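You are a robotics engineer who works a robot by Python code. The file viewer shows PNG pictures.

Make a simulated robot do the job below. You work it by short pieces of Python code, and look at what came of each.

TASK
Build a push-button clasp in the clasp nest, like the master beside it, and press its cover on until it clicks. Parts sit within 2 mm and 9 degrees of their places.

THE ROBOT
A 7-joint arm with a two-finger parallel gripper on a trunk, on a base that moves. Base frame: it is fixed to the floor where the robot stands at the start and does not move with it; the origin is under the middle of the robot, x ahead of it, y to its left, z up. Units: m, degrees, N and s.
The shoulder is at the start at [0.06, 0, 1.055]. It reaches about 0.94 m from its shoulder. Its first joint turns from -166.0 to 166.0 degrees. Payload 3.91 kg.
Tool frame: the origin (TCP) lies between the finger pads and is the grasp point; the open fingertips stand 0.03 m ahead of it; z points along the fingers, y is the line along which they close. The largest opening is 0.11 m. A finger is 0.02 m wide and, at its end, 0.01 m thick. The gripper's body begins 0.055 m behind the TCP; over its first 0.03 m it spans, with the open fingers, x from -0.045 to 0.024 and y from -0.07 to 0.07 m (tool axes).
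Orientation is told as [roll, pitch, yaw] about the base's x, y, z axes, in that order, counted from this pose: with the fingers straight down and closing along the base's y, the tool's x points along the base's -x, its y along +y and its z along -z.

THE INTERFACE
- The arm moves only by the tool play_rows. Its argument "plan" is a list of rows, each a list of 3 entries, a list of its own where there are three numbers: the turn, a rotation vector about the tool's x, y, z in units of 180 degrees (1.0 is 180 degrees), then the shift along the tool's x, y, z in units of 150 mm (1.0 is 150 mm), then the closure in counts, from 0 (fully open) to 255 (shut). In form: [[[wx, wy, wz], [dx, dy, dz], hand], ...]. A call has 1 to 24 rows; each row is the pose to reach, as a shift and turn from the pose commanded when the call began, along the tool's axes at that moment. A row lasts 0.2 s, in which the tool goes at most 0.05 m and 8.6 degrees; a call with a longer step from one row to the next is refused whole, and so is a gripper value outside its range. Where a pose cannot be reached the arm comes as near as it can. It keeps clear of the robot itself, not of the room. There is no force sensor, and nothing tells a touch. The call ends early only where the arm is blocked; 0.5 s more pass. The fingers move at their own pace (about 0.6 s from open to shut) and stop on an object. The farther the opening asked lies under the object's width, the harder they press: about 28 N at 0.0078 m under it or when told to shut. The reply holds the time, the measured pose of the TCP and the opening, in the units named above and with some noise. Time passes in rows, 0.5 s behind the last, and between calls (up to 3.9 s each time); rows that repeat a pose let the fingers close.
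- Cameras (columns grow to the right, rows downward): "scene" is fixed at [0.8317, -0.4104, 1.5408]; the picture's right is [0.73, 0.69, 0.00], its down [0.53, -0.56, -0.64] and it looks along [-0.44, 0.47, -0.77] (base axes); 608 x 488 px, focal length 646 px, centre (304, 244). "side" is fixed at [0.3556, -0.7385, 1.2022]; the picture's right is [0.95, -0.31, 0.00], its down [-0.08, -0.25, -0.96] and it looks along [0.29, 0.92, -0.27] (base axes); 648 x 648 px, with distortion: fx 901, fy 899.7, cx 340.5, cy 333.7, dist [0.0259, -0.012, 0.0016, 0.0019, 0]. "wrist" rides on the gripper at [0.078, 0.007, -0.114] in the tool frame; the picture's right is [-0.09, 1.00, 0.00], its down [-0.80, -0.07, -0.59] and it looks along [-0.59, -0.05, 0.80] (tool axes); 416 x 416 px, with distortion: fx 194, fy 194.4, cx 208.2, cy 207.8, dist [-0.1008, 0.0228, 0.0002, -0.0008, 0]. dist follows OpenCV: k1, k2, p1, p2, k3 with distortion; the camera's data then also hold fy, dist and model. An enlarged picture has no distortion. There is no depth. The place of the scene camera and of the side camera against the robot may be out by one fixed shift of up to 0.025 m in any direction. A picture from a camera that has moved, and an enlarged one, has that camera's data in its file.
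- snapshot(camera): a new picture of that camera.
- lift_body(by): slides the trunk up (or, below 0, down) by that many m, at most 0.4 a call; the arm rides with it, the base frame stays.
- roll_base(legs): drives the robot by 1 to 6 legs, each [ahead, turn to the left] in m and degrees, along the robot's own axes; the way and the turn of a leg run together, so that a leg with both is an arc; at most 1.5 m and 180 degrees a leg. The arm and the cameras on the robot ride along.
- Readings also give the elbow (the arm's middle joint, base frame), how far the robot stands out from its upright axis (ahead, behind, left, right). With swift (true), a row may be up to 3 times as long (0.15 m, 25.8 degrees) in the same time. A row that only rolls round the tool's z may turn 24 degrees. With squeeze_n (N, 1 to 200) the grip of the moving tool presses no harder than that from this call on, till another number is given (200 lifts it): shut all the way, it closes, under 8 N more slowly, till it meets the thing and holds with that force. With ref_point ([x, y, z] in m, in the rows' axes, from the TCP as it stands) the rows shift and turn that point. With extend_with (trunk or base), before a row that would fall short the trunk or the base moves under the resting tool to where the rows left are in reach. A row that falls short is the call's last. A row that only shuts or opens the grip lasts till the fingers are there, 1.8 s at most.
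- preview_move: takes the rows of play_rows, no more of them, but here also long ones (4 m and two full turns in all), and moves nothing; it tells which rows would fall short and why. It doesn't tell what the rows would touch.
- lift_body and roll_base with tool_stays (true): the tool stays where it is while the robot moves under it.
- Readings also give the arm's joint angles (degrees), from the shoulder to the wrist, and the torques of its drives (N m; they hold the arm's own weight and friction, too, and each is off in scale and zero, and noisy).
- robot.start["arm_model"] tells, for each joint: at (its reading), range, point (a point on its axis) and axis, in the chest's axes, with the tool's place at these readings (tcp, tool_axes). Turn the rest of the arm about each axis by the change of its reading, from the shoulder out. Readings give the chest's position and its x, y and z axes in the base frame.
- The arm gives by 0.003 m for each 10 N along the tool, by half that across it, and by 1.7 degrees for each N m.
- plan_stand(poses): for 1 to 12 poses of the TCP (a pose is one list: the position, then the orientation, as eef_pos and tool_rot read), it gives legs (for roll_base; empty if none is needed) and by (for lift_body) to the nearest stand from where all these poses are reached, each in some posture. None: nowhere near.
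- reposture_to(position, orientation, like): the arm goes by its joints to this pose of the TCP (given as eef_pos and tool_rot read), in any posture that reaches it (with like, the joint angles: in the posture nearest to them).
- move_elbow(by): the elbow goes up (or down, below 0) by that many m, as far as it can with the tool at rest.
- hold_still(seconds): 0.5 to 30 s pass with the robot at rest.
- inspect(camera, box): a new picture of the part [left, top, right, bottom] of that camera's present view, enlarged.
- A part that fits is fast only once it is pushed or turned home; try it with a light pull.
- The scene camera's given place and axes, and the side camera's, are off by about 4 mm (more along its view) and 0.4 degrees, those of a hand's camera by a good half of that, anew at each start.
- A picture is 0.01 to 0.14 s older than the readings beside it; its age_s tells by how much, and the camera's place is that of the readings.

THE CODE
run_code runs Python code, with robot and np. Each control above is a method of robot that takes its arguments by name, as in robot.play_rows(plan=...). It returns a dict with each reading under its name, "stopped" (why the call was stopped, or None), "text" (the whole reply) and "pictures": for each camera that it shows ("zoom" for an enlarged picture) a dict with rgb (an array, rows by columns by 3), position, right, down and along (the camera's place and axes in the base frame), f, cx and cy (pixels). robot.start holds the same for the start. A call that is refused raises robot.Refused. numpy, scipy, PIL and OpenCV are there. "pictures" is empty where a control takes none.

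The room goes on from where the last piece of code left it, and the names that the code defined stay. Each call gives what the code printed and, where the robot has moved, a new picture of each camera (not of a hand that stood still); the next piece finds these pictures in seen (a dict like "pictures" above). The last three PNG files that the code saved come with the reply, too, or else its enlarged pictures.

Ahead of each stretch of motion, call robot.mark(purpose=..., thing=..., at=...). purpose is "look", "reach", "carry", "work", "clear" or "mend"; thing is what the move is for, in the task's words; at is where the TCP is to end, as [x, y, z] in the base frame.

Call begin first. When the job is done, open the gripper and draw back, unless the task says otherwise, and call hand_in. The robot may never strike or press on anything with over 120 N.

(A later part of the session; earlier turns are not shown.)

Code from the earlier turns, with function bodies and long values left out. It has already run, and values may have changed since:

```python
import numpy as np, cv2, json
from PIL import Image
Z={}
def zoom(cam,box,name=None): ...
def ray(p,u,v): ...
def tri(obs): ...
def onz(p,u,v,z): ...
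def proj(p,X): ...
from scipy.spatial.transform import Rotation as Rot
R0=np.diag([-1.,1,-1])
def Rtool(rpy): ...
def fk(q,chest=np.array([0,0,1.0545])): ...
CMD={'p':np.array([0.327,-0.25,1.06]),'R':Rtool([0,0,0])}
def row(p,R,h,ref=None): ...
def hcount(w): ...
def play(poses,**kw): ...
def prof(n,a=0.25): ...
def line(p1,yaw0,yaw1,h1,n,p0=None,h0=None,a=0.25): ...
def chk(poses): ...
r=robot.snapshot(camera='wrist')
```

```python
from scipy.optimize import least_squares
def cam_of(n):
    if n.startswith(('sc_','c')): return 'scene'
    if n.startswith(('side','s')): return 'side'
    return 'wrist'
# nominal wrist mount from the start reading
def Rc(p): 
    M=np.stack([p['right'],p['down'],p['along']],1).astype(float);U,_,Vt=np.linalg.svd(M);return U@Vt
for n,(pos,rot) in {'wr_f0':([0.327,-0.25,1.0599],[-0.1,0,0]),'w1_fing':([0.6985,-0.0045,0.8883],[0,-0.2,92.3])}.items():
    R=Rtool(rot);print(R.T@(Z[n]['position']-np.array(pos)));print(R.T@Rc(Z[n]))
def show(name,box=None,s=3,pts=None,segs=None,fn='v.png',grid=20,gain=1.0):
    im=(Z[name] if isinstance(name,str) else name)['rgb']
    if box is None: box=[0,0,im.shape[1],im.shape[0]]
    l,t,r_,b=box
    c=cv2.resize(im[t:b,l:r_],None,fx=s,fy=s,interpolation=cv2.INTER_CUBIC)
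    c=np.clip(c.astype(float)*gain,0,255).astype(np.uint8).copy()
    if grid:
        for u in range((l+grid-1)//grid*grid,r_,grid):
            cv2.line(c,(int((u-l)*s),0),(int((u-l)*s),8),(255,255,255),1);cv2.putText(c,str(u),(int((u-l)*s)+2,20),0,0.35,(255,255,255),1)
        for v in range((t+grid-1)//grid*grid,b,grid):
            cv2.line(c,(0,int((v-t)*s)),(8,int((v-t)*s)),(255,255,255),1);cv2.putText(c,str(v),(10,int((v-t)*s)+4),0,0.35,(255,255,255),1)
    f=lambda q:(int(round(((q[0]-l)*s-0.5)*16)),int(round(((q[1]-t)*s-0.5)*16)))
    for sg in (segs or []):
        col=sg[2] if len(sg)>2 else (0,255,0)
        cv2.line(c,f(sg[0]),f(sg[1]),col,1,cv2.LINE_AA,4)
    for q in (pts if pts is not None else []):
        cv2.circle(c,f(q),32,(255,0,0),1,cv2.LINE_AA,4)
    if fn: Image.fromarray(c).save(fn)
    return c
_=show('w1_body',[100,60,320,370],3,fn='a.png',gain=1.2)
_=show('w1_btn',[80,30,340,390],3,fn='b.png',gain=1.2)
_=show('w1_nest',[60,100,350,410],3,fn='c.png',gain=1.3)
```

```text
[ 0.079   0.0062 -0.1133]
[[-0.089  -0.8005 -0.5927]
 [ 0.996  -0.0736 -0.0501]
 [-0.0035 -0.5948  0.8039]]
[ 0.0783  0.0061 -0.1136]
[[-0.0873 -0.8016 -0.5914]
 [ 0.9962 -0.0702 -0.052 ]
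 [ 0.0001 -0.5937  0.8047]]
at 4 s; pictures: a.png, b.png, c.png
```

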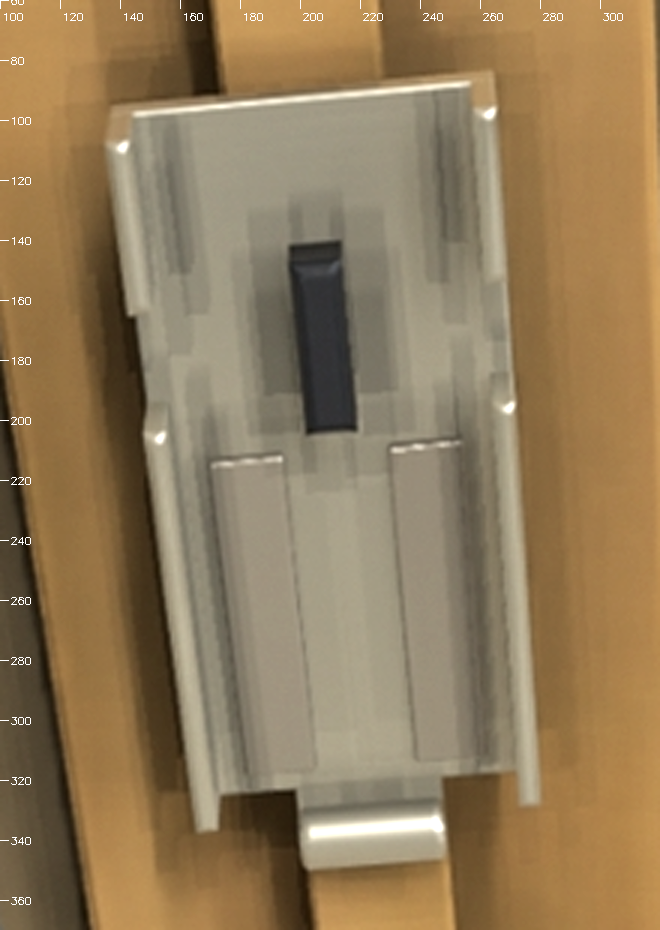

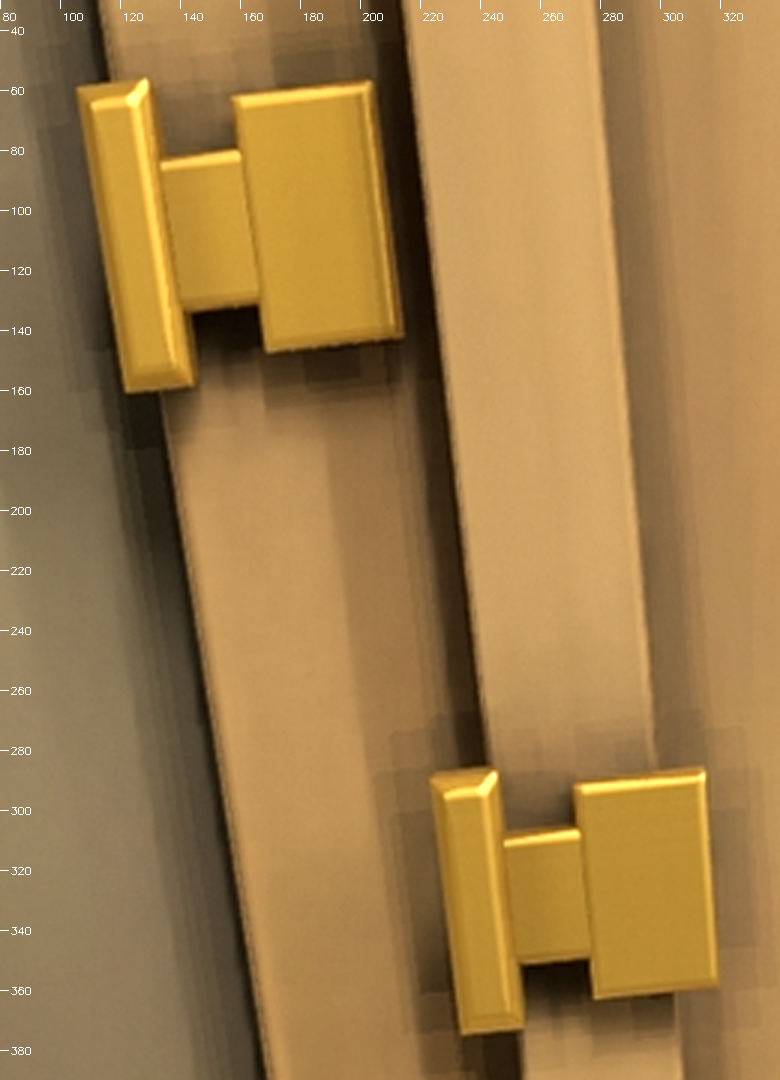

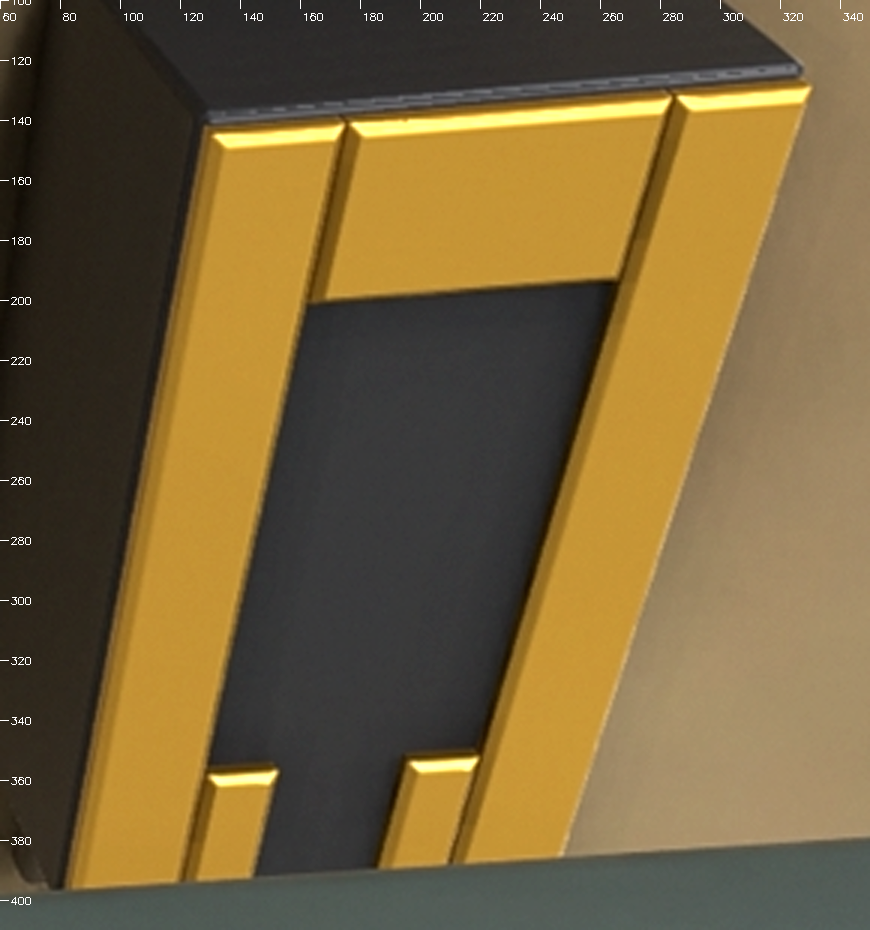

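```python
_=show('side_body',[50,110,450,390],2.5,fn='a.png',gain=1.3)
_=show('sc_body',[160,120,440,410],3,fn='b.png',gain=1.3)
_=show('sc_nest',[100,40,510,400],2.5,fn='c.png',gain=1.4)
```

```text
at 4 s; pictures: a.png, b.png, c.png
```

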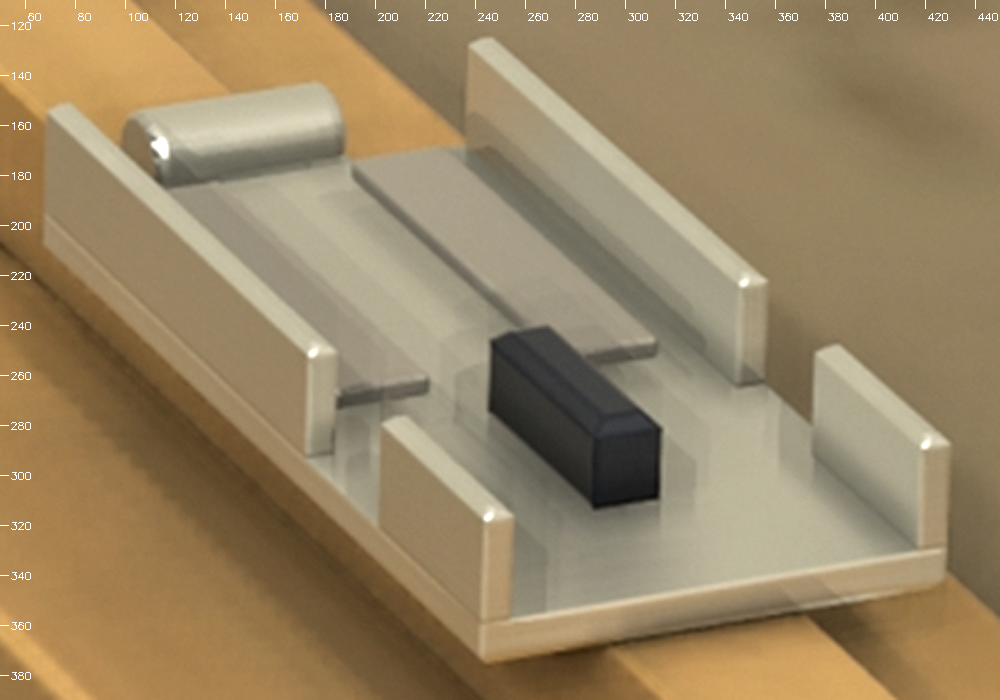

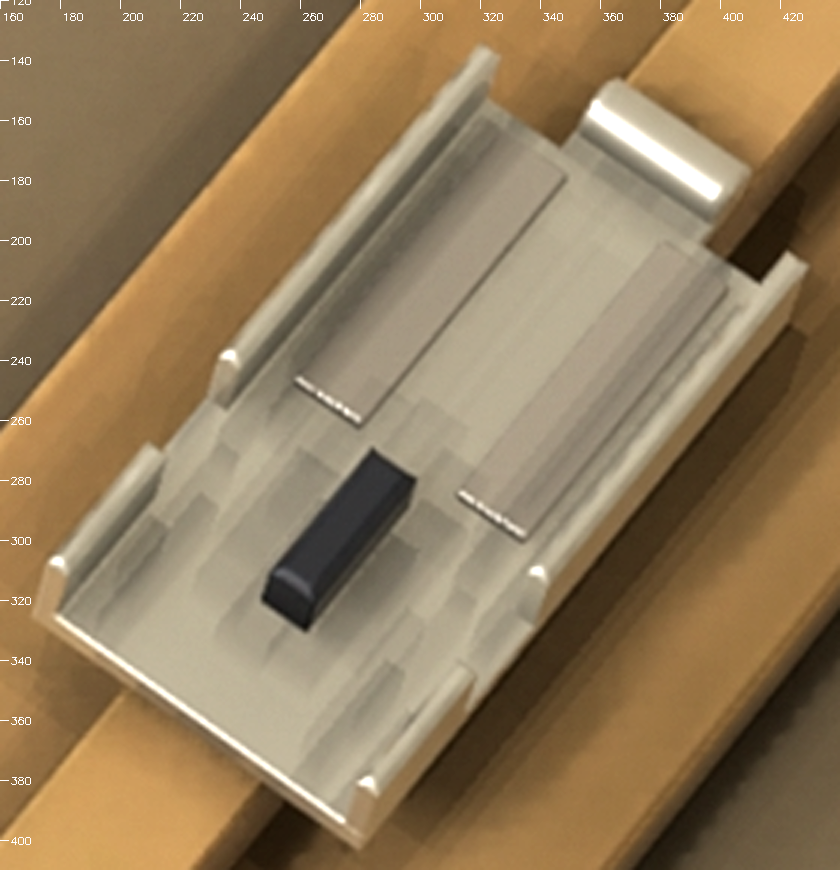

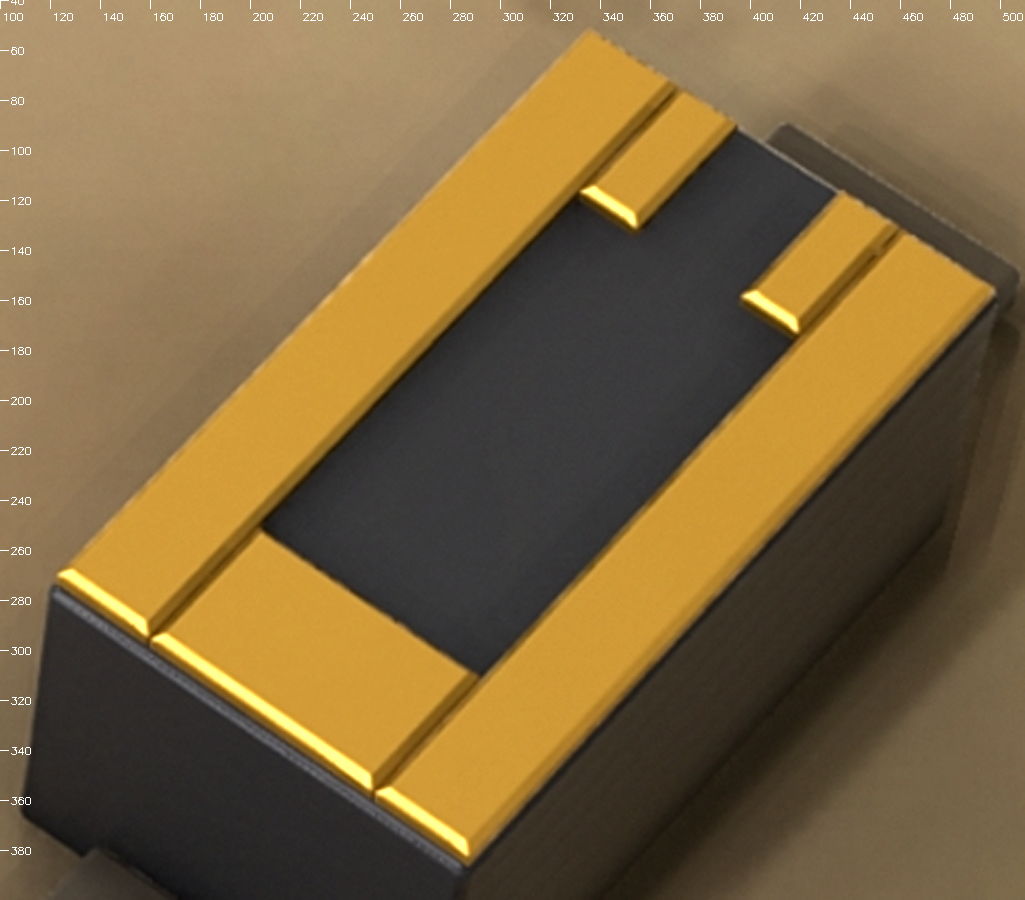

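```python
_=show('side_nest',[60,80,600,400],2,fn='a.png',gain=1.5)
_=show('side_body',[400,430,610,560],5,fn='b.png',gain=1.3)
_=show('s1_fing',[100,200,520,350],2.5,fn='c.png',gain=1.8)
```

```text
at 4 s; pictures: a.png, b.png, c.png
```

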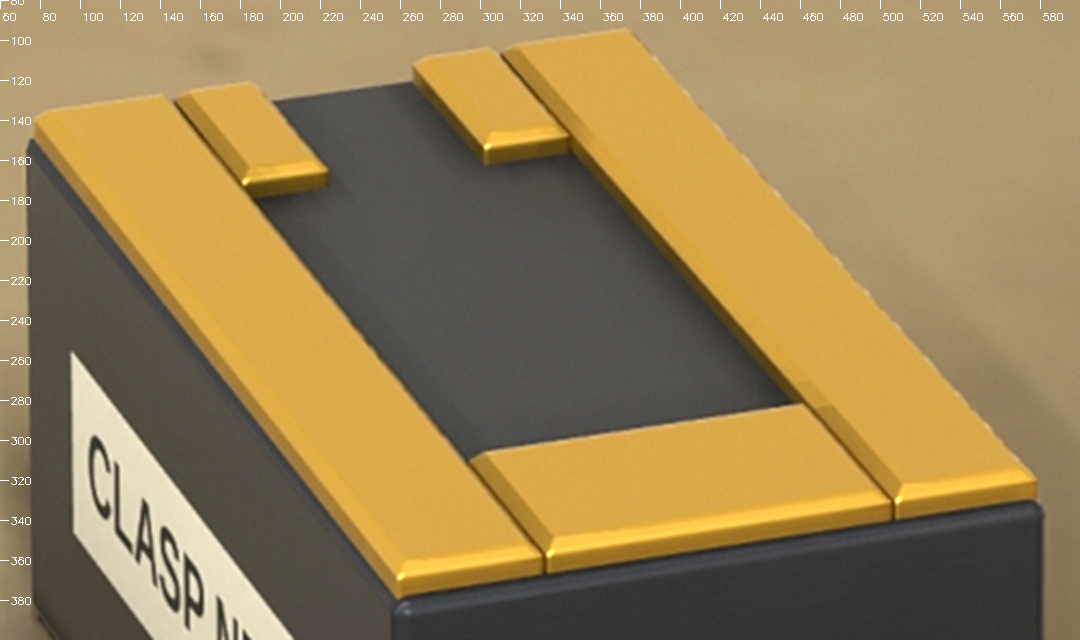

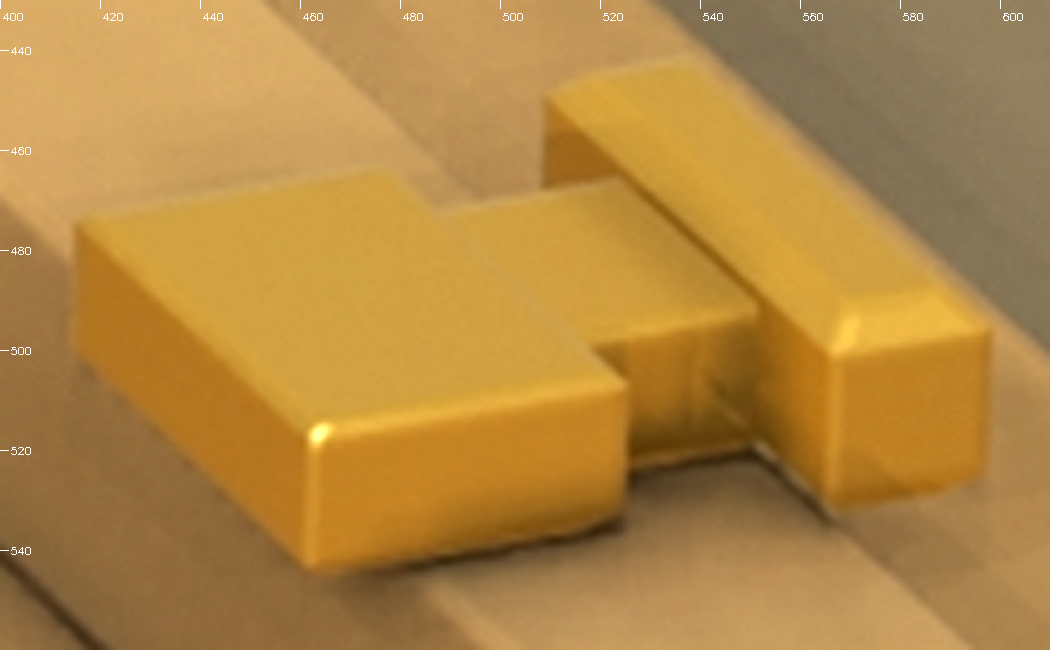

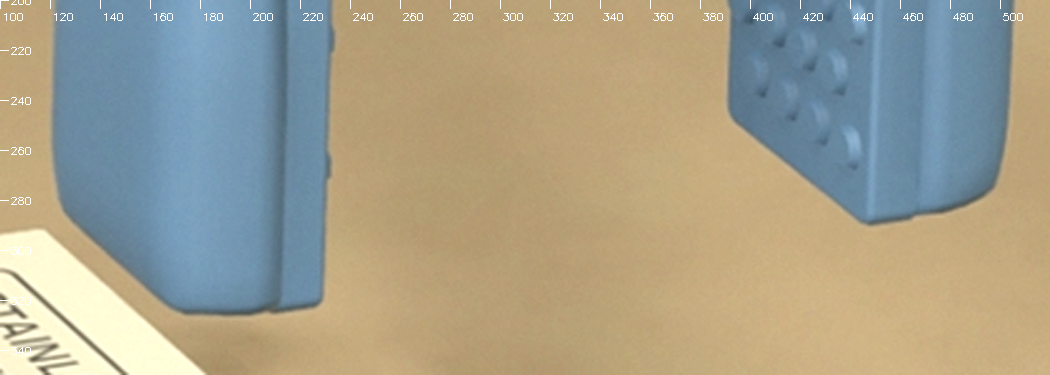

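```python
_=show('w1_fing',[30,150,380,330],3,fn='a.png',gain=1.6)
_=show('c1_fing',[130,150,430,390],3,fn='b.png',gain=1.7)
_=show('sc_btn',[210,110,400,460],3,fn='c.png',gain=1.3)
```

```text
at 4 s; pictures: a.png, b.png, c.png
```

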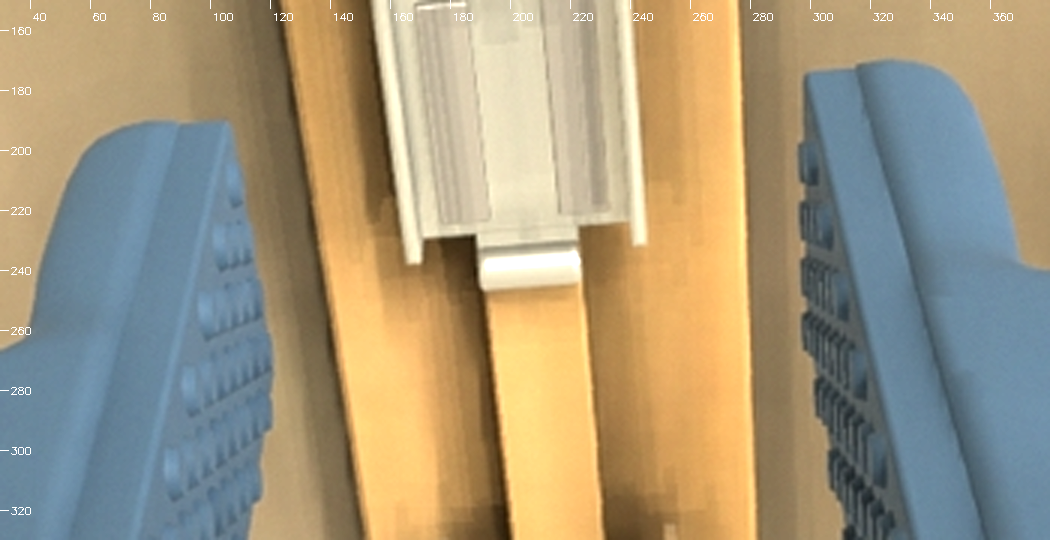

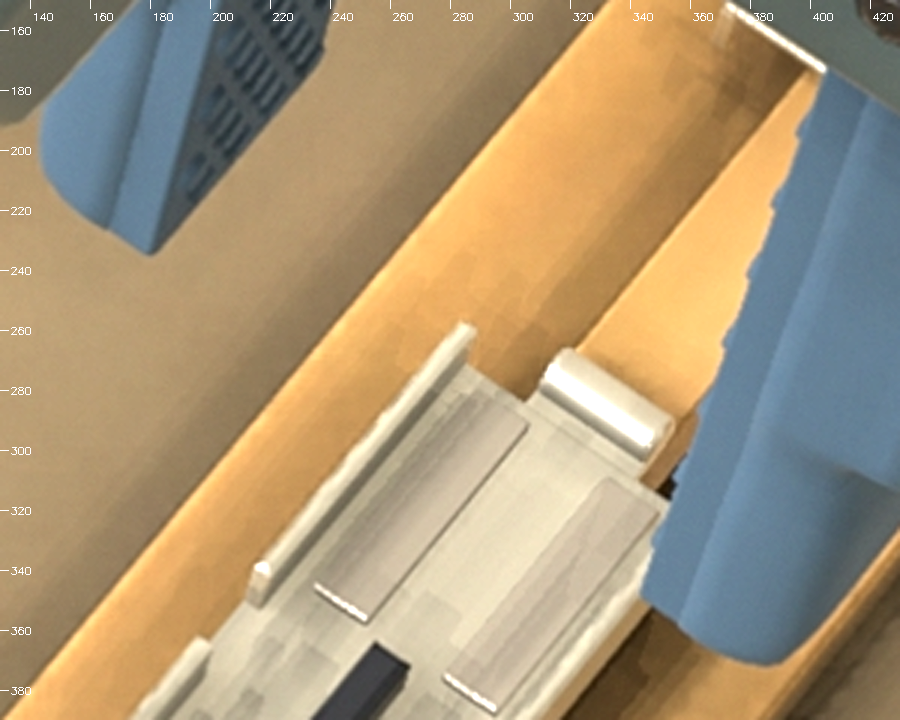

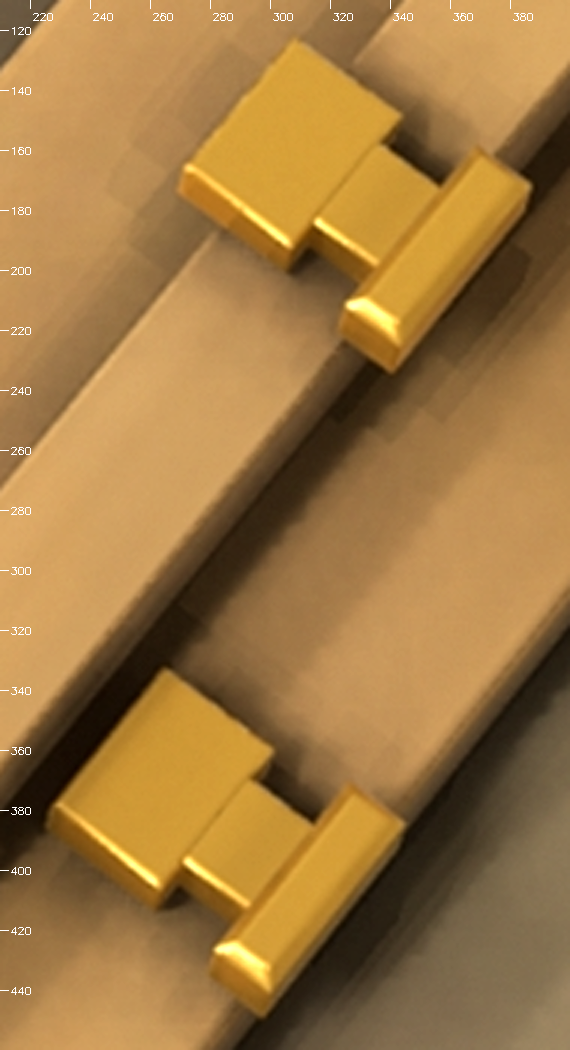

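```python
M0p=np.array([0.0785,0.0063,-0.1135])
M0R=Rot.from_matrix([Rtool([-0.1,0,0]).T@Rc(Z['wr_f0']),Rtool([0,-0.2,92.3]).T@Rc(Z['w1_fing'])]).mean().as_matrix()
ST={}   # station -> (p,R,width)
def add_station(s,pic,w):
    R=Rc(pic)@M0R.T; p=np.array(pic['position'])-R@M0p; ST[s]=(p,R,w)
    for i in range(3): PAR[f'st{s}_t{i}']=[0,0,0.15]; PAR[f'st{s}_r{i}']=[0,0,0.04]
    print('station',s,p,Rot.from_matrix(R@R0.T).as_euler('xyz',degrees=True).round(2),w)
PAR={}  # name -> [value, prior mean, prior sigma]  (mm, deg)
def par(n,v,s): PAR[n]=[v,v,s]
for c in ('scene','side'):
    for i in range(3): par(f'{c}_t{i}',0,3.5);par(f'{c}_r{i}',0,0.3)
for i in range(3): par(f'sh{i}',0,15);par(f'wrist_t{i}',0,2);par(f'wrist_r{i}',0,0.2)
add_station(0,Z['wr_f0'],109.7);add_station(1,Z['w1_fing'],36.1)
IMST={n:(1 if n[1]=='1' else 0) for n in Z}
for n,v in dict(bw=10.2,bl=21,ft=1.5,bh=6.3,wt=1.2,n0=-11,n1=-3.5,rw=1.4,r0=-12,r1=-2,rh=4.7,
   pw=10.7,pl=21.5,nw=19.5,nl=35,sh=1.2,th=2,ch=0.8,sw=5,
   hw=7,ht=3.3,hs=3.5,kw=3.2,kh=3,blw=5.5,tl=10.5,nk=4,cw=12,cl=21.5).items(): par(n,v,3)
par('fx',10,0.5);par('fo',0,0.5);par('fz',30,0.5);par('fyo',0,0.3);par('fxo',0,0.5)
def obj(n,x,y,z,a):
    for k,v,s in zip('xyza',(x,y,z,a),(30,30,30,20)): par(f'{n}_{k}',v,s)
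obj('body',698,-4,815,2.5);obj('nest',597,37,832,2.5);obj('b1',705,-60,815,2);obj('b2',720,-90,807,3);obj('cov',695,76,815,2.5);obj('mas',603,-97,840,2.5)
OBS=[]
def ob(img,o,lst,off=(0,0),s=1,sig=1.0):
    for e,u,v in lst: OBS.append((img,o,compile('('+e+')','e','eval'),off[0]+u/s,off[1]+v/s,sig,e))
ob('side_body','body',[('-bw,-bl,0',481,661),('bw,-bl,0',946,582),('-bw,bl,0',44,244),('-bw,bl,bh',46,106),('bw,-bl,bh',950,440),('bw-wt,bl,bh',468,40),('-bw,-bl,bh',483,514),('-bw+wt,-bl,bh',513,511),('-bw,n1,ft',305,457),('-bw+wt,n1,ft',333,453),('bw-wt,n1,ft',736,386),('bw,n1,ft',764,381),('bw,n1,bh',767,277),('-bw,n0,bh',382,420),('bw-wt,n0,bh',815,348),('bw-wt,n0,ft',812,453),('-rw,r0,ft',593,508),('rw,r0,ft',659,498),('-rw,r1,ft',489,410),('rw,r0,rh',662,428),('-rw,r1,rh',490,341)],(50,110),2.5)
ob('sc_body','body',[('-bw,-bl,0',33,617),('bw,-bl,0',358,851),('-bw,bl,bh',481,43),('bw,bl,bh',809,265),('bw-wt,bl,bh',789,250),('-bw,n0,bh',148,442),('-bw+wt,n1,ft',227,408),('-rw,r0,ft',261,601),('rw,r0,ft',306,632),('-rw,r1,rh',372,448),('rw,r1,rh',417,479)],(160,120),3)
ob('w1_body','body',[('bw,-bl,0',111,104),('-bw,-bl,0',494,70),('bw,bl,bh',197,833),('-bw,bl,bh',541,805),('bw,n0,bh',127,317),('-bw,n0,bh',505,280),('rw,r0,ft',289,244),('-rw,r0,ft',341,240),('rw,r1,rh',306,435),('-rw,r1,rh',357,431)],(100,60),3)
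ob('side_nest','nest',[('-nw,-nl,0',399,599),('-nw,-nl,sh',399,579),('-pw,-nl,0',544,574),('-pw,-nl,sh',544,554),('pw,-nl,0',894,521),('pw,-nl,sh',894,500),('nw,-nl,0',1036,498),('nw,-nl,sh',1037,479),('sw,pl,0',484,165),('sw,pl,sh',484,147),('pw,pl,0',569,153),('pw,pl,sh',570,135),('-sw,pl,0',328,187),('-sw,pl,sh',328,170),('-pw,pl,sh',243,182),('-pw,-pl,sh',470,460),('pw-ch,-pl-ch,th',803,403),('-pw+ch,-pl-ch,th',484,451),('-nw,nl,sh',34,122),('sw,nl,sh',413,65)],(60,80),2)
ob('sc_nest','nest',[('-nw,-nl,sh',56,577),('-pw,-nl,sh',150,638),('pw,-nl,sh',374,791),('nw,-nl,sh',469,858),('nw,nl,sh',995,291),('-nw,nl,sh',590,29),('-sw,pl,sh',638,229),('-pw,pl,sh',580,191),('sw,pl,sh',740,297),('pw,pl,sh',799,335),('-pw,-pl,sh',259,527),('pw,-pl,sh',482,677)],(100,40),2.5)
ob('w1_nest','nest',[('nw,-nl,sh',211,133),('pw,-nl,sh',346,122),('-pw,-nl,sh',674,95),('-nw,-nl,sh',812,85),('sw,pl,sh',279,770),('pw,pl,sh',208,773),('-sw,pl,sh',407,760),('-pw,pl,sh',479,756),('pw-ch,-pl-ch,th',325,301),('-pw+ch,-pl-ch,th',617,279)],(60,100),3)
ob('side_body','b1',[('-tl,-blw,0',306,573),('-tl,blw,0',73,350),('-tl,blw,kh',76,217),('-nk,-blw,kh',628,377),('-nk,-blw,0',625,517),('0,-hw,0',832,510),('0,-hw,hs',834,352),('ht,-hw,hs',992,328),('ht,-hw,0',987,482),('0,hw,hs',544,97),('0,-kw,kh',757,304),('0,kw,kh',620,176)],(400,430),5)
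ob('sc_btn','b1',[('-tl,blw,kh',296,38),('-nk,blw,kh',404,115),('-tl,-blw,0',178,188),('-nk,-blw,0',290,272),('0,hw,hs',480,146),('ht,hw,hs',533,185),('ht,-hw,0',392,374),('0,-hw,0',338,333)],(210,110),3)
ob('sc_btn','b2',[('-tl,blw,kh',167,667),('-nk,blw,kh',275,749),('-tl,-blw,0',47,824),('-nk,-blw,0',160,910),('0,hw,hs',351,784),('ht,hw,hs',406,824),('ht,-hw,0',263,1018),('0,-hw,0',209,975)],(210,110),3)
ob('w1_btn','b2',[('ht,-hw,hs',77,87),('0,-hw,hs',149,78),('ht,hw,hs',124,394),('0,hw,hs',193,387),('-nk,-blw,kh',232,96),('-tl,-blw,kh',372,80),('-nk,blw,kh',266,354),('-tl,blw,0',404,338),('0,-kw,kh',161,159),('-nk,-kw,kh',240,149),('-nk,kw,kh',260,306)],(80,30),3)
ob('w1_btn','b1',[('ht,-hw,hs',430,774),('0,-hw,hs',497,769),('ht,hw,hs',461,1036),('0,hw,hs',524,1030),('-nk,-blw,kh',573,783),('-tl,-blw,kh',705,770),('-nk,blw,kh',594,1000),('-tl,blw,kh',717,987),('0,-kw,kh',503,835),('-nk,-kw,kh',580,828),('-nk,kw,kh',589,960)],(80,30),3)
ob('side_btn','b2',[('0,-hw,hs',454,361),('ht,-hw,hs',482,356),('0,-hw,0',453,389),('0,hw,hs',400,312)],sig=1.5)
FP='fxo+fx,fyo+W/2+fo,fz';FM='fxo+fx,fyo-W/2-fo,fz';BP='fxo-fx,fyo+W/2+fo,fz';BM='fxo-fx,fyo-W/2-fo,fz'
ob('s1_fing','tool',[(FP,322,306),(FM,867,226),(BM,729,117)],(100,200),2.5)
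ob('c1_fing','tool',[(FP,151,257),(FM,640,597)],(130,150),3)
ob('w1_fing','tool',[(FM,229,121),(FP,805,72)],(30,150),3)
ob('sc_f0','tool',[(BP,327,428)],sig=2);ob('side_f0','tool',[(BP,31,596)],sig=3);ob('wr_f0','tool',[(FP,73,108),(BP,62,187)],sig=2)
C4=['-cw,-cl,0','cw,-cl,0','cw,cl,0','-cw,cl,0']
ob('sc_cover','cov',[(e,*q) for e,q in zip(C4,[(165,344),(288,423),(421,257),(301,181)])],sig=1.5)
ob('side_cover','cov',[(e,*q) for e,q in zip(C4,[(284,349),(481,321),(319,173),(128,200)])],sig=1.5)
ob('w1_fing','cov',[('cw,-cl,0',175,339),('-cw,-cl,0',255,332)],sig=1.5)
ob('sc_master','mas',[(e,*q) for e,q in zip(C4,[(165,298),(283,388),(457,201),(341,114)])],sig=1.5)
ob('side_master','mas',[(e,*q) for e,q in zip(C4,[(304,388),(523,351),(357,161),(145,196)])],sig=1.5)
ob('w1_master','mas',[('cw,cl,0',139,324),('-cw,cl,0',264,310)],sig=2)
def V(): return {k:v[0] for k,v in PAR.items()}
def v3(v,n): return np.array([v[n+'0'],v[n+'1'],v[n+'2']])
def rv(a): return cv2.Rodrigues(np.radians(np.asarray(a,float)))[0]
def toolpose(v,s):
    p,R,w=ST[s];return p*1000+v3(v,f'st{s}_t'),rv(v3(v,f'st{s}_r'))@R
RC={}
def campose(v,img):
    c=cam_of(img)
    if c=='wrist':
        p,R=toolpose(v,IMST[img]);return p+R@(M0p*1000+v3(v,'wrist_t')),R@rv(v3(v,'wrist_r'))@M0R
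    if c not in RC: RC[c]=Rc(Z[img])
    return Z[img]['position']*1000+v3(v,'sh')+v3(v,c+'_t'),rv(v3(v,c+'_r'))@RC[c]
HELD={}
def objpose(v,o,img):
    if o=='tool': return toolpose(v,IMST[img])
    p=np.array([v[o+'_x'],v[o+'_y'],v[o+'_z']]);R=rv([0,0,v[o+'_a']])
    if o+'_rx' in v: R=R@rv([v[o+'_rx'],v[o+'_ry'],0])
    if o in HELD:  # pose given in the flipped tool frame (x=-tool x, y=tool y, z=up)
        tp,tR=toolpose(v,IMST[img]);B=tR@R0
        return tp+B@p,B@R
    return p,R
def pix(img,cp,X):
    y=(np.asarray(X)-cp[0])@cp[1];P_=Z[img]
    return np.stack([P_['cx']+P_['f']*y[...,0]/y[...,2],P_['cy']+P_['f']*y[...,1]/y[...,2]],-1)
def resid(v,obs=None):
    cams={};ops={};out=[]
    for img,o,e,u,w,sig,_ in (obs or OBS):
        if img not in cams: cams[img]=campose(v,img)
        k=(o,IMST[img])
        if k not in ops: ops[k]=objpose(v,o,img)
        v['W']=ST[IMST[img]][2]
        X=ops[k][0]+ops[k][1]@np.array(eval(e,{},v),float)
        out.append((pix(img,cams[img],X)-(u,w))/sig)
    return np.array(out)
def solve(free=None,verbose=True):
    names=[k for k in PAR if free is None or free(k)]
    base=V();mu=np.array([PAR[k][1] for k in names],float);sg=np.array([PAR[k][2] for k in names],float)
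    obs=OBS
    def f(x):
        v=dict(base);v.update(zip(names,x));return np.r_[resid(v,obs).ravel(),(x-mu)/sg]
    s=least_squares(f,np.array([PAR[k][0] for k in names],float),loss='soft_l1',f_scale=2.0,x_scale='jac',max_nfev=40)
    for k,x in zip(names,s.x): PAR[k][0]=x
    global SD
    SD=dict(zip(names,np.sqrt(np.diag(np.linalg.inv(s.jac.T@s.jac)))))
    r=resid(V());print('rms',np.sqrt((r**2).mean()))
    if verbose:
        for o,q in zip(OBS,r):
            if np.abs(q).max()>2.3: print('  big',o[0],o[1],o[6],q.round(1))
def pv(*pre):
    for p in pre: print(' '.join(f"{k}={PAR[k][0]:.2f}±{SD.get(k,0):.2f}" for k in PAR if k.startswith(p)))
solve()
pv('sh','scene','side','wrist','st','body','nest','b1','b2','cov','mas','f')
print({k:round(PAR[k][0],2) for k in 'bw bl ft bh wt n0 n1 rw r0 r1 rh pw pl nw nl sh th ch sw hw ht hs kw kh blw tl nk cw cl'.split()})
```

```text
station 0 [ 0.3266 -0.25    1.0598] [-0.   -0.05 -0.05] 109.7
station 1 [ 0.6989 -0.0044  0.8883] [-0.1  -0.15 92.35] 36.1
rms 0.48206849847084066
sh0=12.97±2.78 sh1=6.80±2.82 sh2=-10.10±2.71 sh=1.18±0.06
scene_t0=0.99±2.63 scene_r0=0.16±0.12 scene_t1=2.03±2.70 scene_r1=0.02±0.12 scene_t2=1.07±2.59 scene_r2=-0.04±0.10
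side_t0=-0.33±2.62 side_r0=-0.02±0.06 side_t1=-1.63±2.69 side_r1=-0.05±0.06 side_t2=-1.62±2.59 side_r2=-0.03±0.09
wrist_t0=-2.76±0.57 wrist_r0=0.05±0.12 wrist_t1=-0.79±0.49 wrist_r1=-0.09±0.13 wrist_t2=0.11±0.55 wrist_r2=0.14±0.10
st0_t0=0.01±0.15 st0_r0=-0.00±0.04 st0_t1=-0.01±0.15 st0_r1=0.00±0.04 st0_t2=-0.02±0.15 st0_r2=-0.00±0.04 st1_t0=-0.01±0.15 st1_r0=-0.00±0.04 st1_t1=0.01±0.15 st1_r1=0.01±0.04 st1_t2=0.02±0.15 st1_r2=-0.01±0.04
body_x=700.74±0.35 body_y=-1.93±0.51 body_z=813.44±0.54 body_a=2.32±0.13
nest_x=598.70±0.28 nest_y=39.02±0.46 nest_z=831.07±0.54 nest_a=2.36±0.10
b1_x=706.92±0.36 b1_y=-58.89±0.50 b1_z=813.54±0.54 b1_a=2.05±0.25
b2_x=721.89±0.39 b2_y=-87.84±0.53 b2_z=805.51±0.55 b2_a=1.98±0.28
cov_x=697.80±0.39 cov_y=78.59±0.60 cov_z=813.52±0.57 cov_a=2.40±0.21
mas_x=604.17±0.32 mas_y=-96.26±0.45 mas_z=839.12±0.54 mas_a=2.29±0.20
ft=1.63±0.09 fx=9.52±0.13 fo=0.89±0.08 fz=29.98±0.48 fyo=0.01±0.29 fxo=-0.01±0.43
{'bw': np.float64(10.52), 'bl': np.float64(21.05), 'ft': np.float64(1.63), 'bh': np.float64(6.38), 'wt': np.float64(1.27), 'n0': np.float64(-11.49), 'n1': np.float64(-4.54), 'rw': np.float64(1.46), 'r0': np.float64(-12.99), 'r1': np.float64(-3.06), 'rh': np.float64(4.75), 'pw': np.float64(10.6), 'pl': np.float64(21.3), 'nw': np.float64(19.53), 'nl': np.float64(35.06), 'sh': np.float64(1.18), 'th': np.float64(1.97), 'ch': np.float64(0.7), 'sw': np.float64(5.01), 'hw': np.float64(6.04), 'ht': np.float64(3.46), 'hs': np.float64(3.24), 'kw': np.float64(3.03), 'kh': np.float64(2.89), 'blw': np.float64(5.0), 'tl': np.float64(10.84), 'nk': np.float64(3.94), 'cw': np.float64(11.94), 'cl': np.float64(21.99)}
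at 4 s; pictures: none, as the robot has not moved
```

```python
def slerp(Ra,Rb,s): return Ra@Rot.from_rotvec(Rot.from_matrix(Ra.T@Rb).as_rotvec()*s).as_matrix()
def seg(p1,R1,h1,n,start=None,a=0.3):
    p0,Ra,h0=start or (CMD['p'],CMD['R'],CMD['h'])
    return [(p0+(np.array(p1)-p0)*s,slerp(Ra,R1,s),h0+(h1-h0)*s) for s in prof(n,a)]
ps=seg([0.7000,-0.0015,0.8479],Rtool([0.05,0.15,92.5]),hcount(0.027),6)
print(chk(ps))
r=play(ps)
def wz(name,box,s):
    p=zoom('wrist',box,name);IMST[name]=s;return p
def fz_(name,cam,box,s):
    p=zoom(cam,box,name);IMST[name]=s;return p
p=wz('w2_fing',[172,150,242,220],2);add_station(2,p,r['gripper_width']*1000)
fz_('s2_fing','side',[400,440,480,520],2)
fz_('c2_fing','scene',[400,335,480,399],2);
```

```text
(6, [np.float64(0.01005275201769407), np.float64(0.03764616154595725)])
stopped: None | cmd [ 0.7    -0.0015  0.8479] [ 0.05  0.15 92.5 ] | meas [0.7018, -0.0014, 0.8472] [0.3, 0.2, 92.3] w 0.0265 t 5.5
  q [-8.0, 57.7, -14.8, 69.9, 15.0, 54.4, -101.2] tau [0.13, -25.45, -2.01, -6.25, -0.09, 0.06, -0.04] chest [-0.0004, -0.001, 1.0547]
station 2 [ 0.7008 -0.0008  0.8479] [ 0.25  0.28 92.3 ] 26.5
at 6 s; pictures: scene, wrist, side, 035_zoom.png, 036_zoom.png, 037_zoom.png
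```

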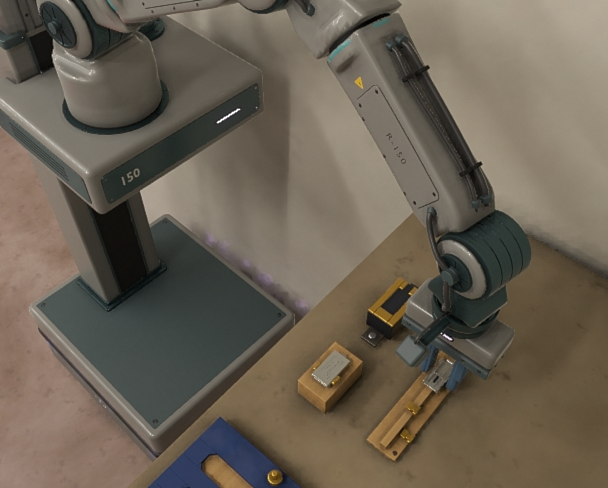

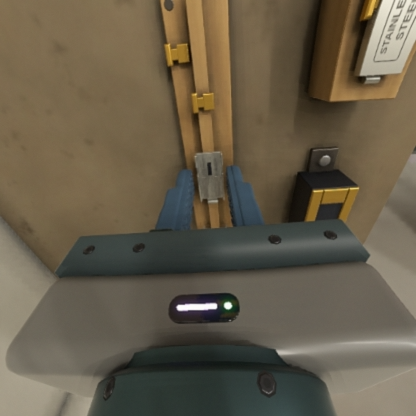

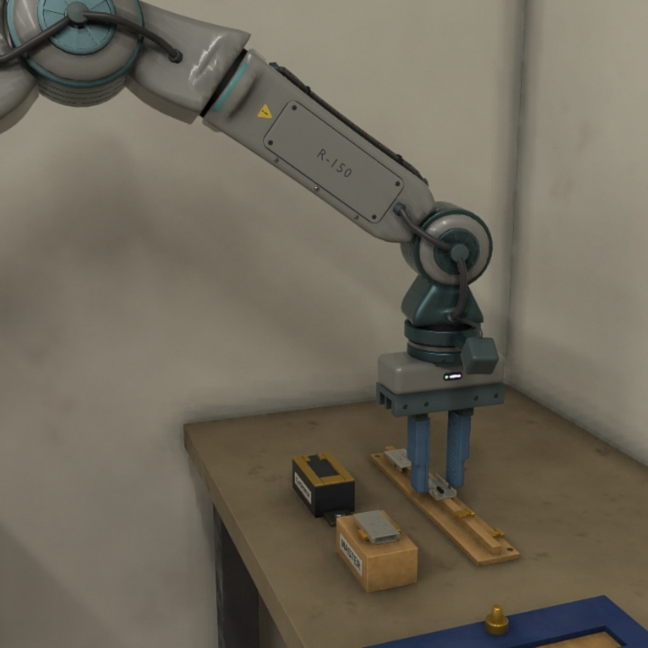

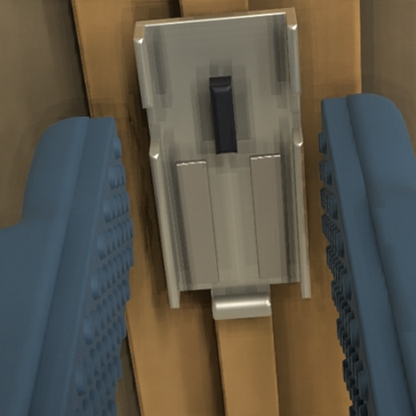

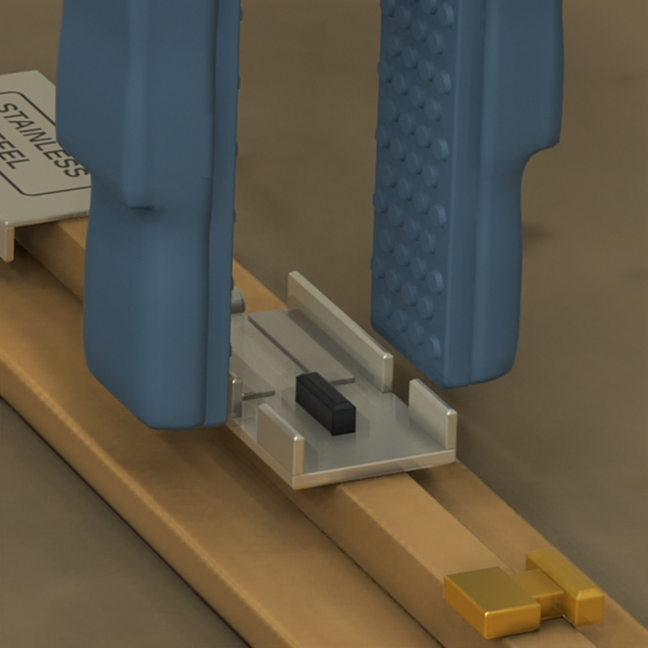

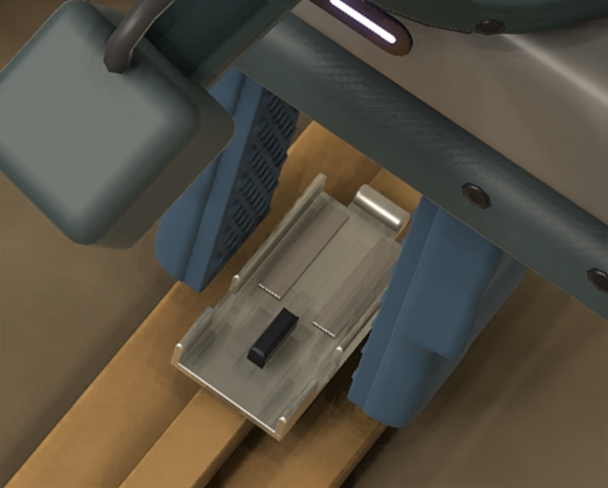

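```python
_=show('w2_fing',[80,0,350,330],3,fn='a.png',gain=1.4)
_=show('s2_fing',[180,260,480,500],3,fn='b.png',gain=1.7)
_=show('c2_fing',[150,160,430,450],3,fn='c.png',gain=1.7)
wz('w2_btn',[155,40,225,115],2);wz('w2_nest',[290,145,365,220],2);
```

```text
at 6 s; pictures: a.png, b.png, c.png
```

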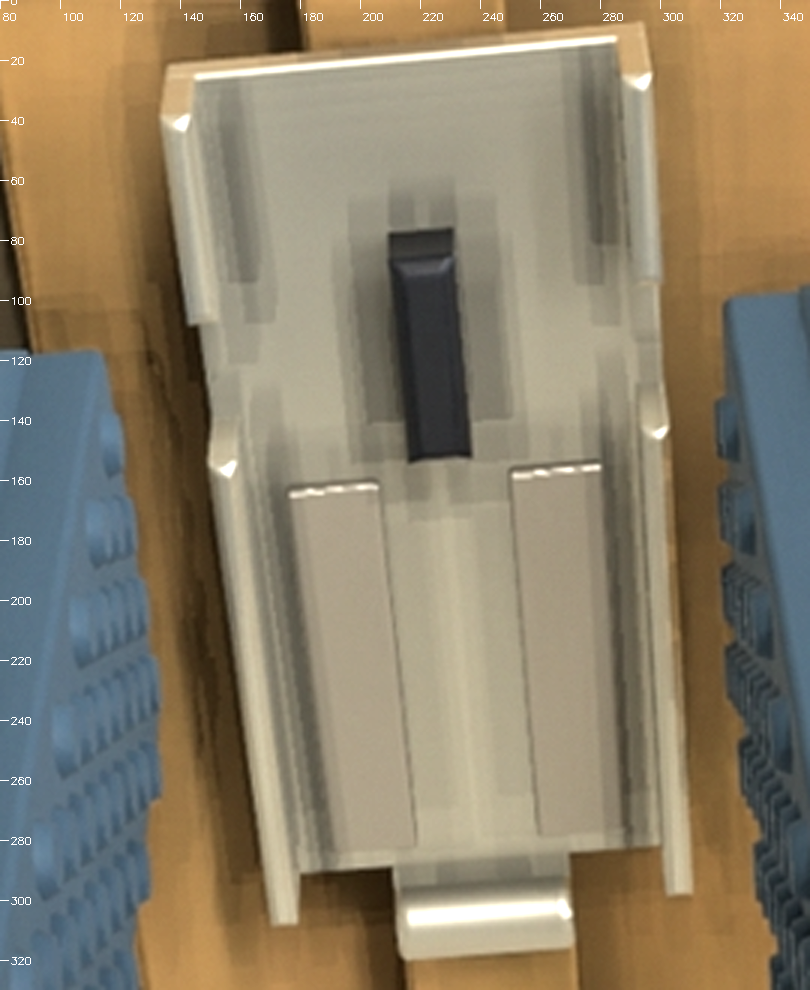

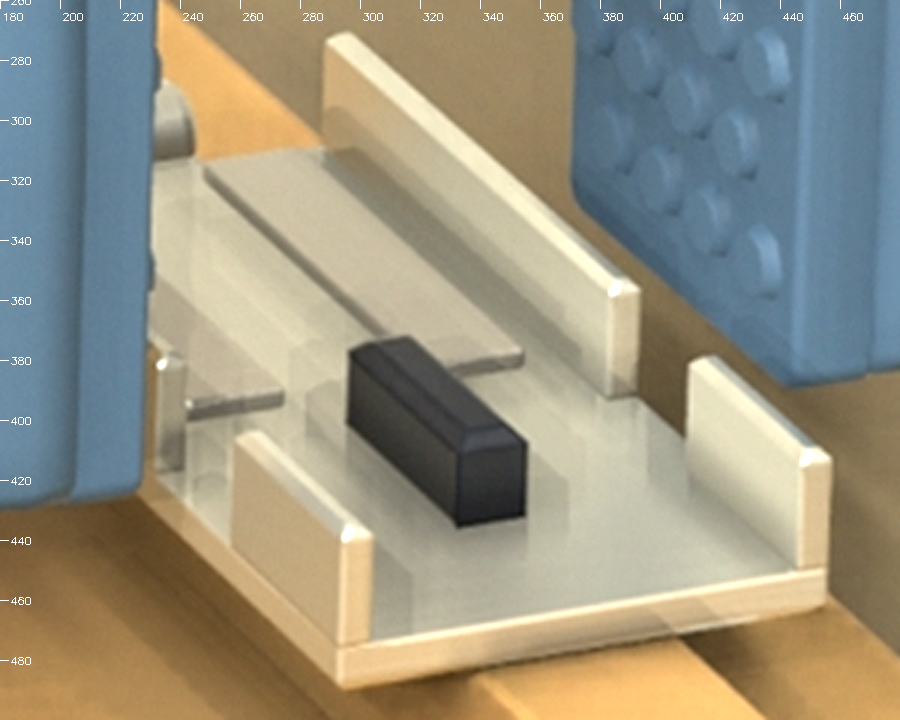

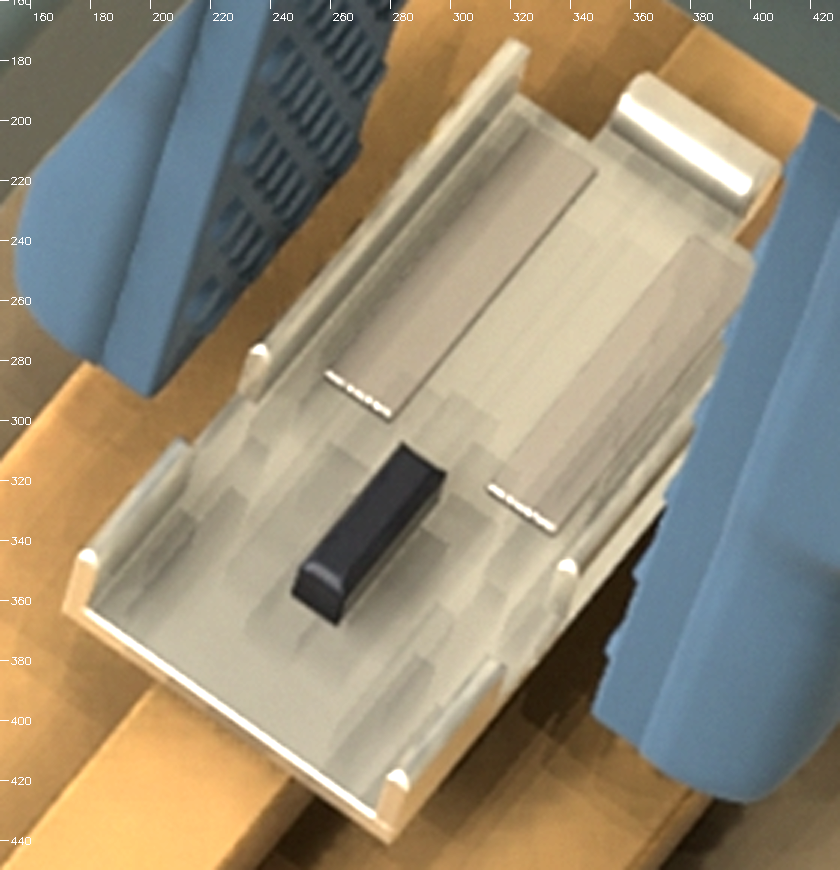

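```python
_=show('w2_btn',[20,0,380,416],2.5,fn='a.png',gain=1.2)
_=show('w2_nest',[0,60,416,416],2.5,fn='b.png',gain=1.3)
READ={0:([0.327,-0.25,1.0599],[-0.1,0,0]),1:([0.6985,-0.0045,0.8883],[0,-0.2,92.3]),2:([0.7018,-0.0014,0.8472],[0.3,0.2,92.3])}
def loosen(s):
    p,R,w=ST[s];pr,rr=READ[s]
    dp=(np.array(pr)-p)*1000/2;dr=np.degrees(Rot.from_matrix(Rtool(rr)@R.T).as_rotvec())/2
    for i in range(3):
        PAR[f'st{s}_t{i}'][1:]=[dp[i],0.4];PAR[f'st{s}_r{i}'][1:]=[dr[i],0.08]
    par(f'st{s}_w',0,0.25)
for s in (0,1,2): loosen(s)
def resid(v,obs=None):
    cams={};ops={};out=[]
    for img,o,e,u,w,sig,_ in (obs or OBS):
        if img not in cams: cams[img]=campose(v,img)
        k=(o,IMST[img])
        if k not in ops: ops[k]=objpose(v,o,img)
        v['W']=ST[IMST[img]][2]+v[f'st{IMST[img]}_w']
        X=ops[k][0]+ops[k][1]@np.array(eval(e,{},v),float)
        out.append((pix(img,cams[img],X)-(u,w))/sig)
    return np.array(out)
ob('w2_fing','body',[('bw,-bl,0',168,65),('-bw,-bl,0',643,21),('bw,bl,bh',273,926),('-bw,bl,bh',693,894),('bw,n0,bh',188,326),('-bw,n0,bh',662,283),('rw,r0,ft',388,233),('-rw,r0,ft',453,227),('rw,r1,rh',408,463),('-rw,r1,rh',472,457)],(80,0),3)
ob('w2_fing','tool',[(FM,101,350),(FP,724,297)],(80,0),3)
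ob('s2_fing','tool',[(FP,140,494),(FM,790,390),(BM,572,194)],(180,260),3)
ob('c2_fing','tool',[(FP,150,398),(FM,589,713)],(150,160),3)
solve()
def tp(s):
    p,R=toolpose(V(),s);print('tool',s,p.round(2),Rot.from_matrix(R@R0.T).as_euler('xyz',degrees=True).round(2),'tip mid',(p+R@np.array([PAR['fxo'][0],PAR['fyo'][0],PAR['fz'][0]])).round(2));return p,R
pv('wrist','st','body','nest','b1','b2','cov','f');tp(1);tp(2);
```

```text
rms 0.4719721465158722
wrist_t0=-2.77±0.55 wrist_r0=0.12±0.12 wrist_t1=-0.58±0.45 wrist_r1=-0.07±0.13 wrist_t2=0.24±0.56 wrist_r2=0.11±0.10
st0_t0=0.27±0.39 st0_r0=-0.05±0.08 st0_t1=-0.02±0.38 st0_r1=0.02±0.08 st0_t2=0.03±0.36 st0_r2=0.02±0.08 st1_t0=-0.26±0.28 st1_r0=0.02±0.08 st1_t1=0.17±0.30 st1_r1=0.05±0.07 st1_t2=0.42±0.32 st1_r2=-0.02±0.07 st2_t0=0.51±0.29 st2_r0=0.05±0.08 st2_t1=-0.53±0.31 st2_r1=0.03±0.08 st2_t2=-0.71±0.33 st2_r2=-0.02±0.07 st0_w=0.08±0.24 st1_w=-0.02±0.19 st2_w=0.03±0.19
body_x=700.38±0.41 body_y=-1.87±0.52 body_z=813.94±0.59 body_a=2.36±0.12
nest_x=598.47±0.35 nest_y=38.98±0.48 nest_z=831.54±0.59 nest_a=2.39±0.11
b1_x=706.58±0.42 b1_y=-58.76±0.52 b1_z=814.03±0.59 b1_a=2.08±0.25
b2_x=721.55±0.44 b2_y=-87.66±0.55 b2_z=806.01±0.61 b2_a=2.01±0.28
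cov_x=697.40±0.44 cov_y=78.56±0.61 cov_z=814.03±0.62 cov_a=2.43±0.21
ft=1.63±0.09 fx=9.60±0.09 fo=0.88±0.10 fz=29.98±0.49 fyo=0.05±0.29 fxo=0.03±0.43
tool 1 [698.6   -4.23 888.74] [-0.05 -0.17 92.33] tip mid [698.57  -4.17 858.76]
tool 2 [701.29  -1.32 847.18] [ 0.27  0.23 92.28] tip mid [701.1   -1.48 817.2 ]
at 6 s; pictures: a.png, b.png
```

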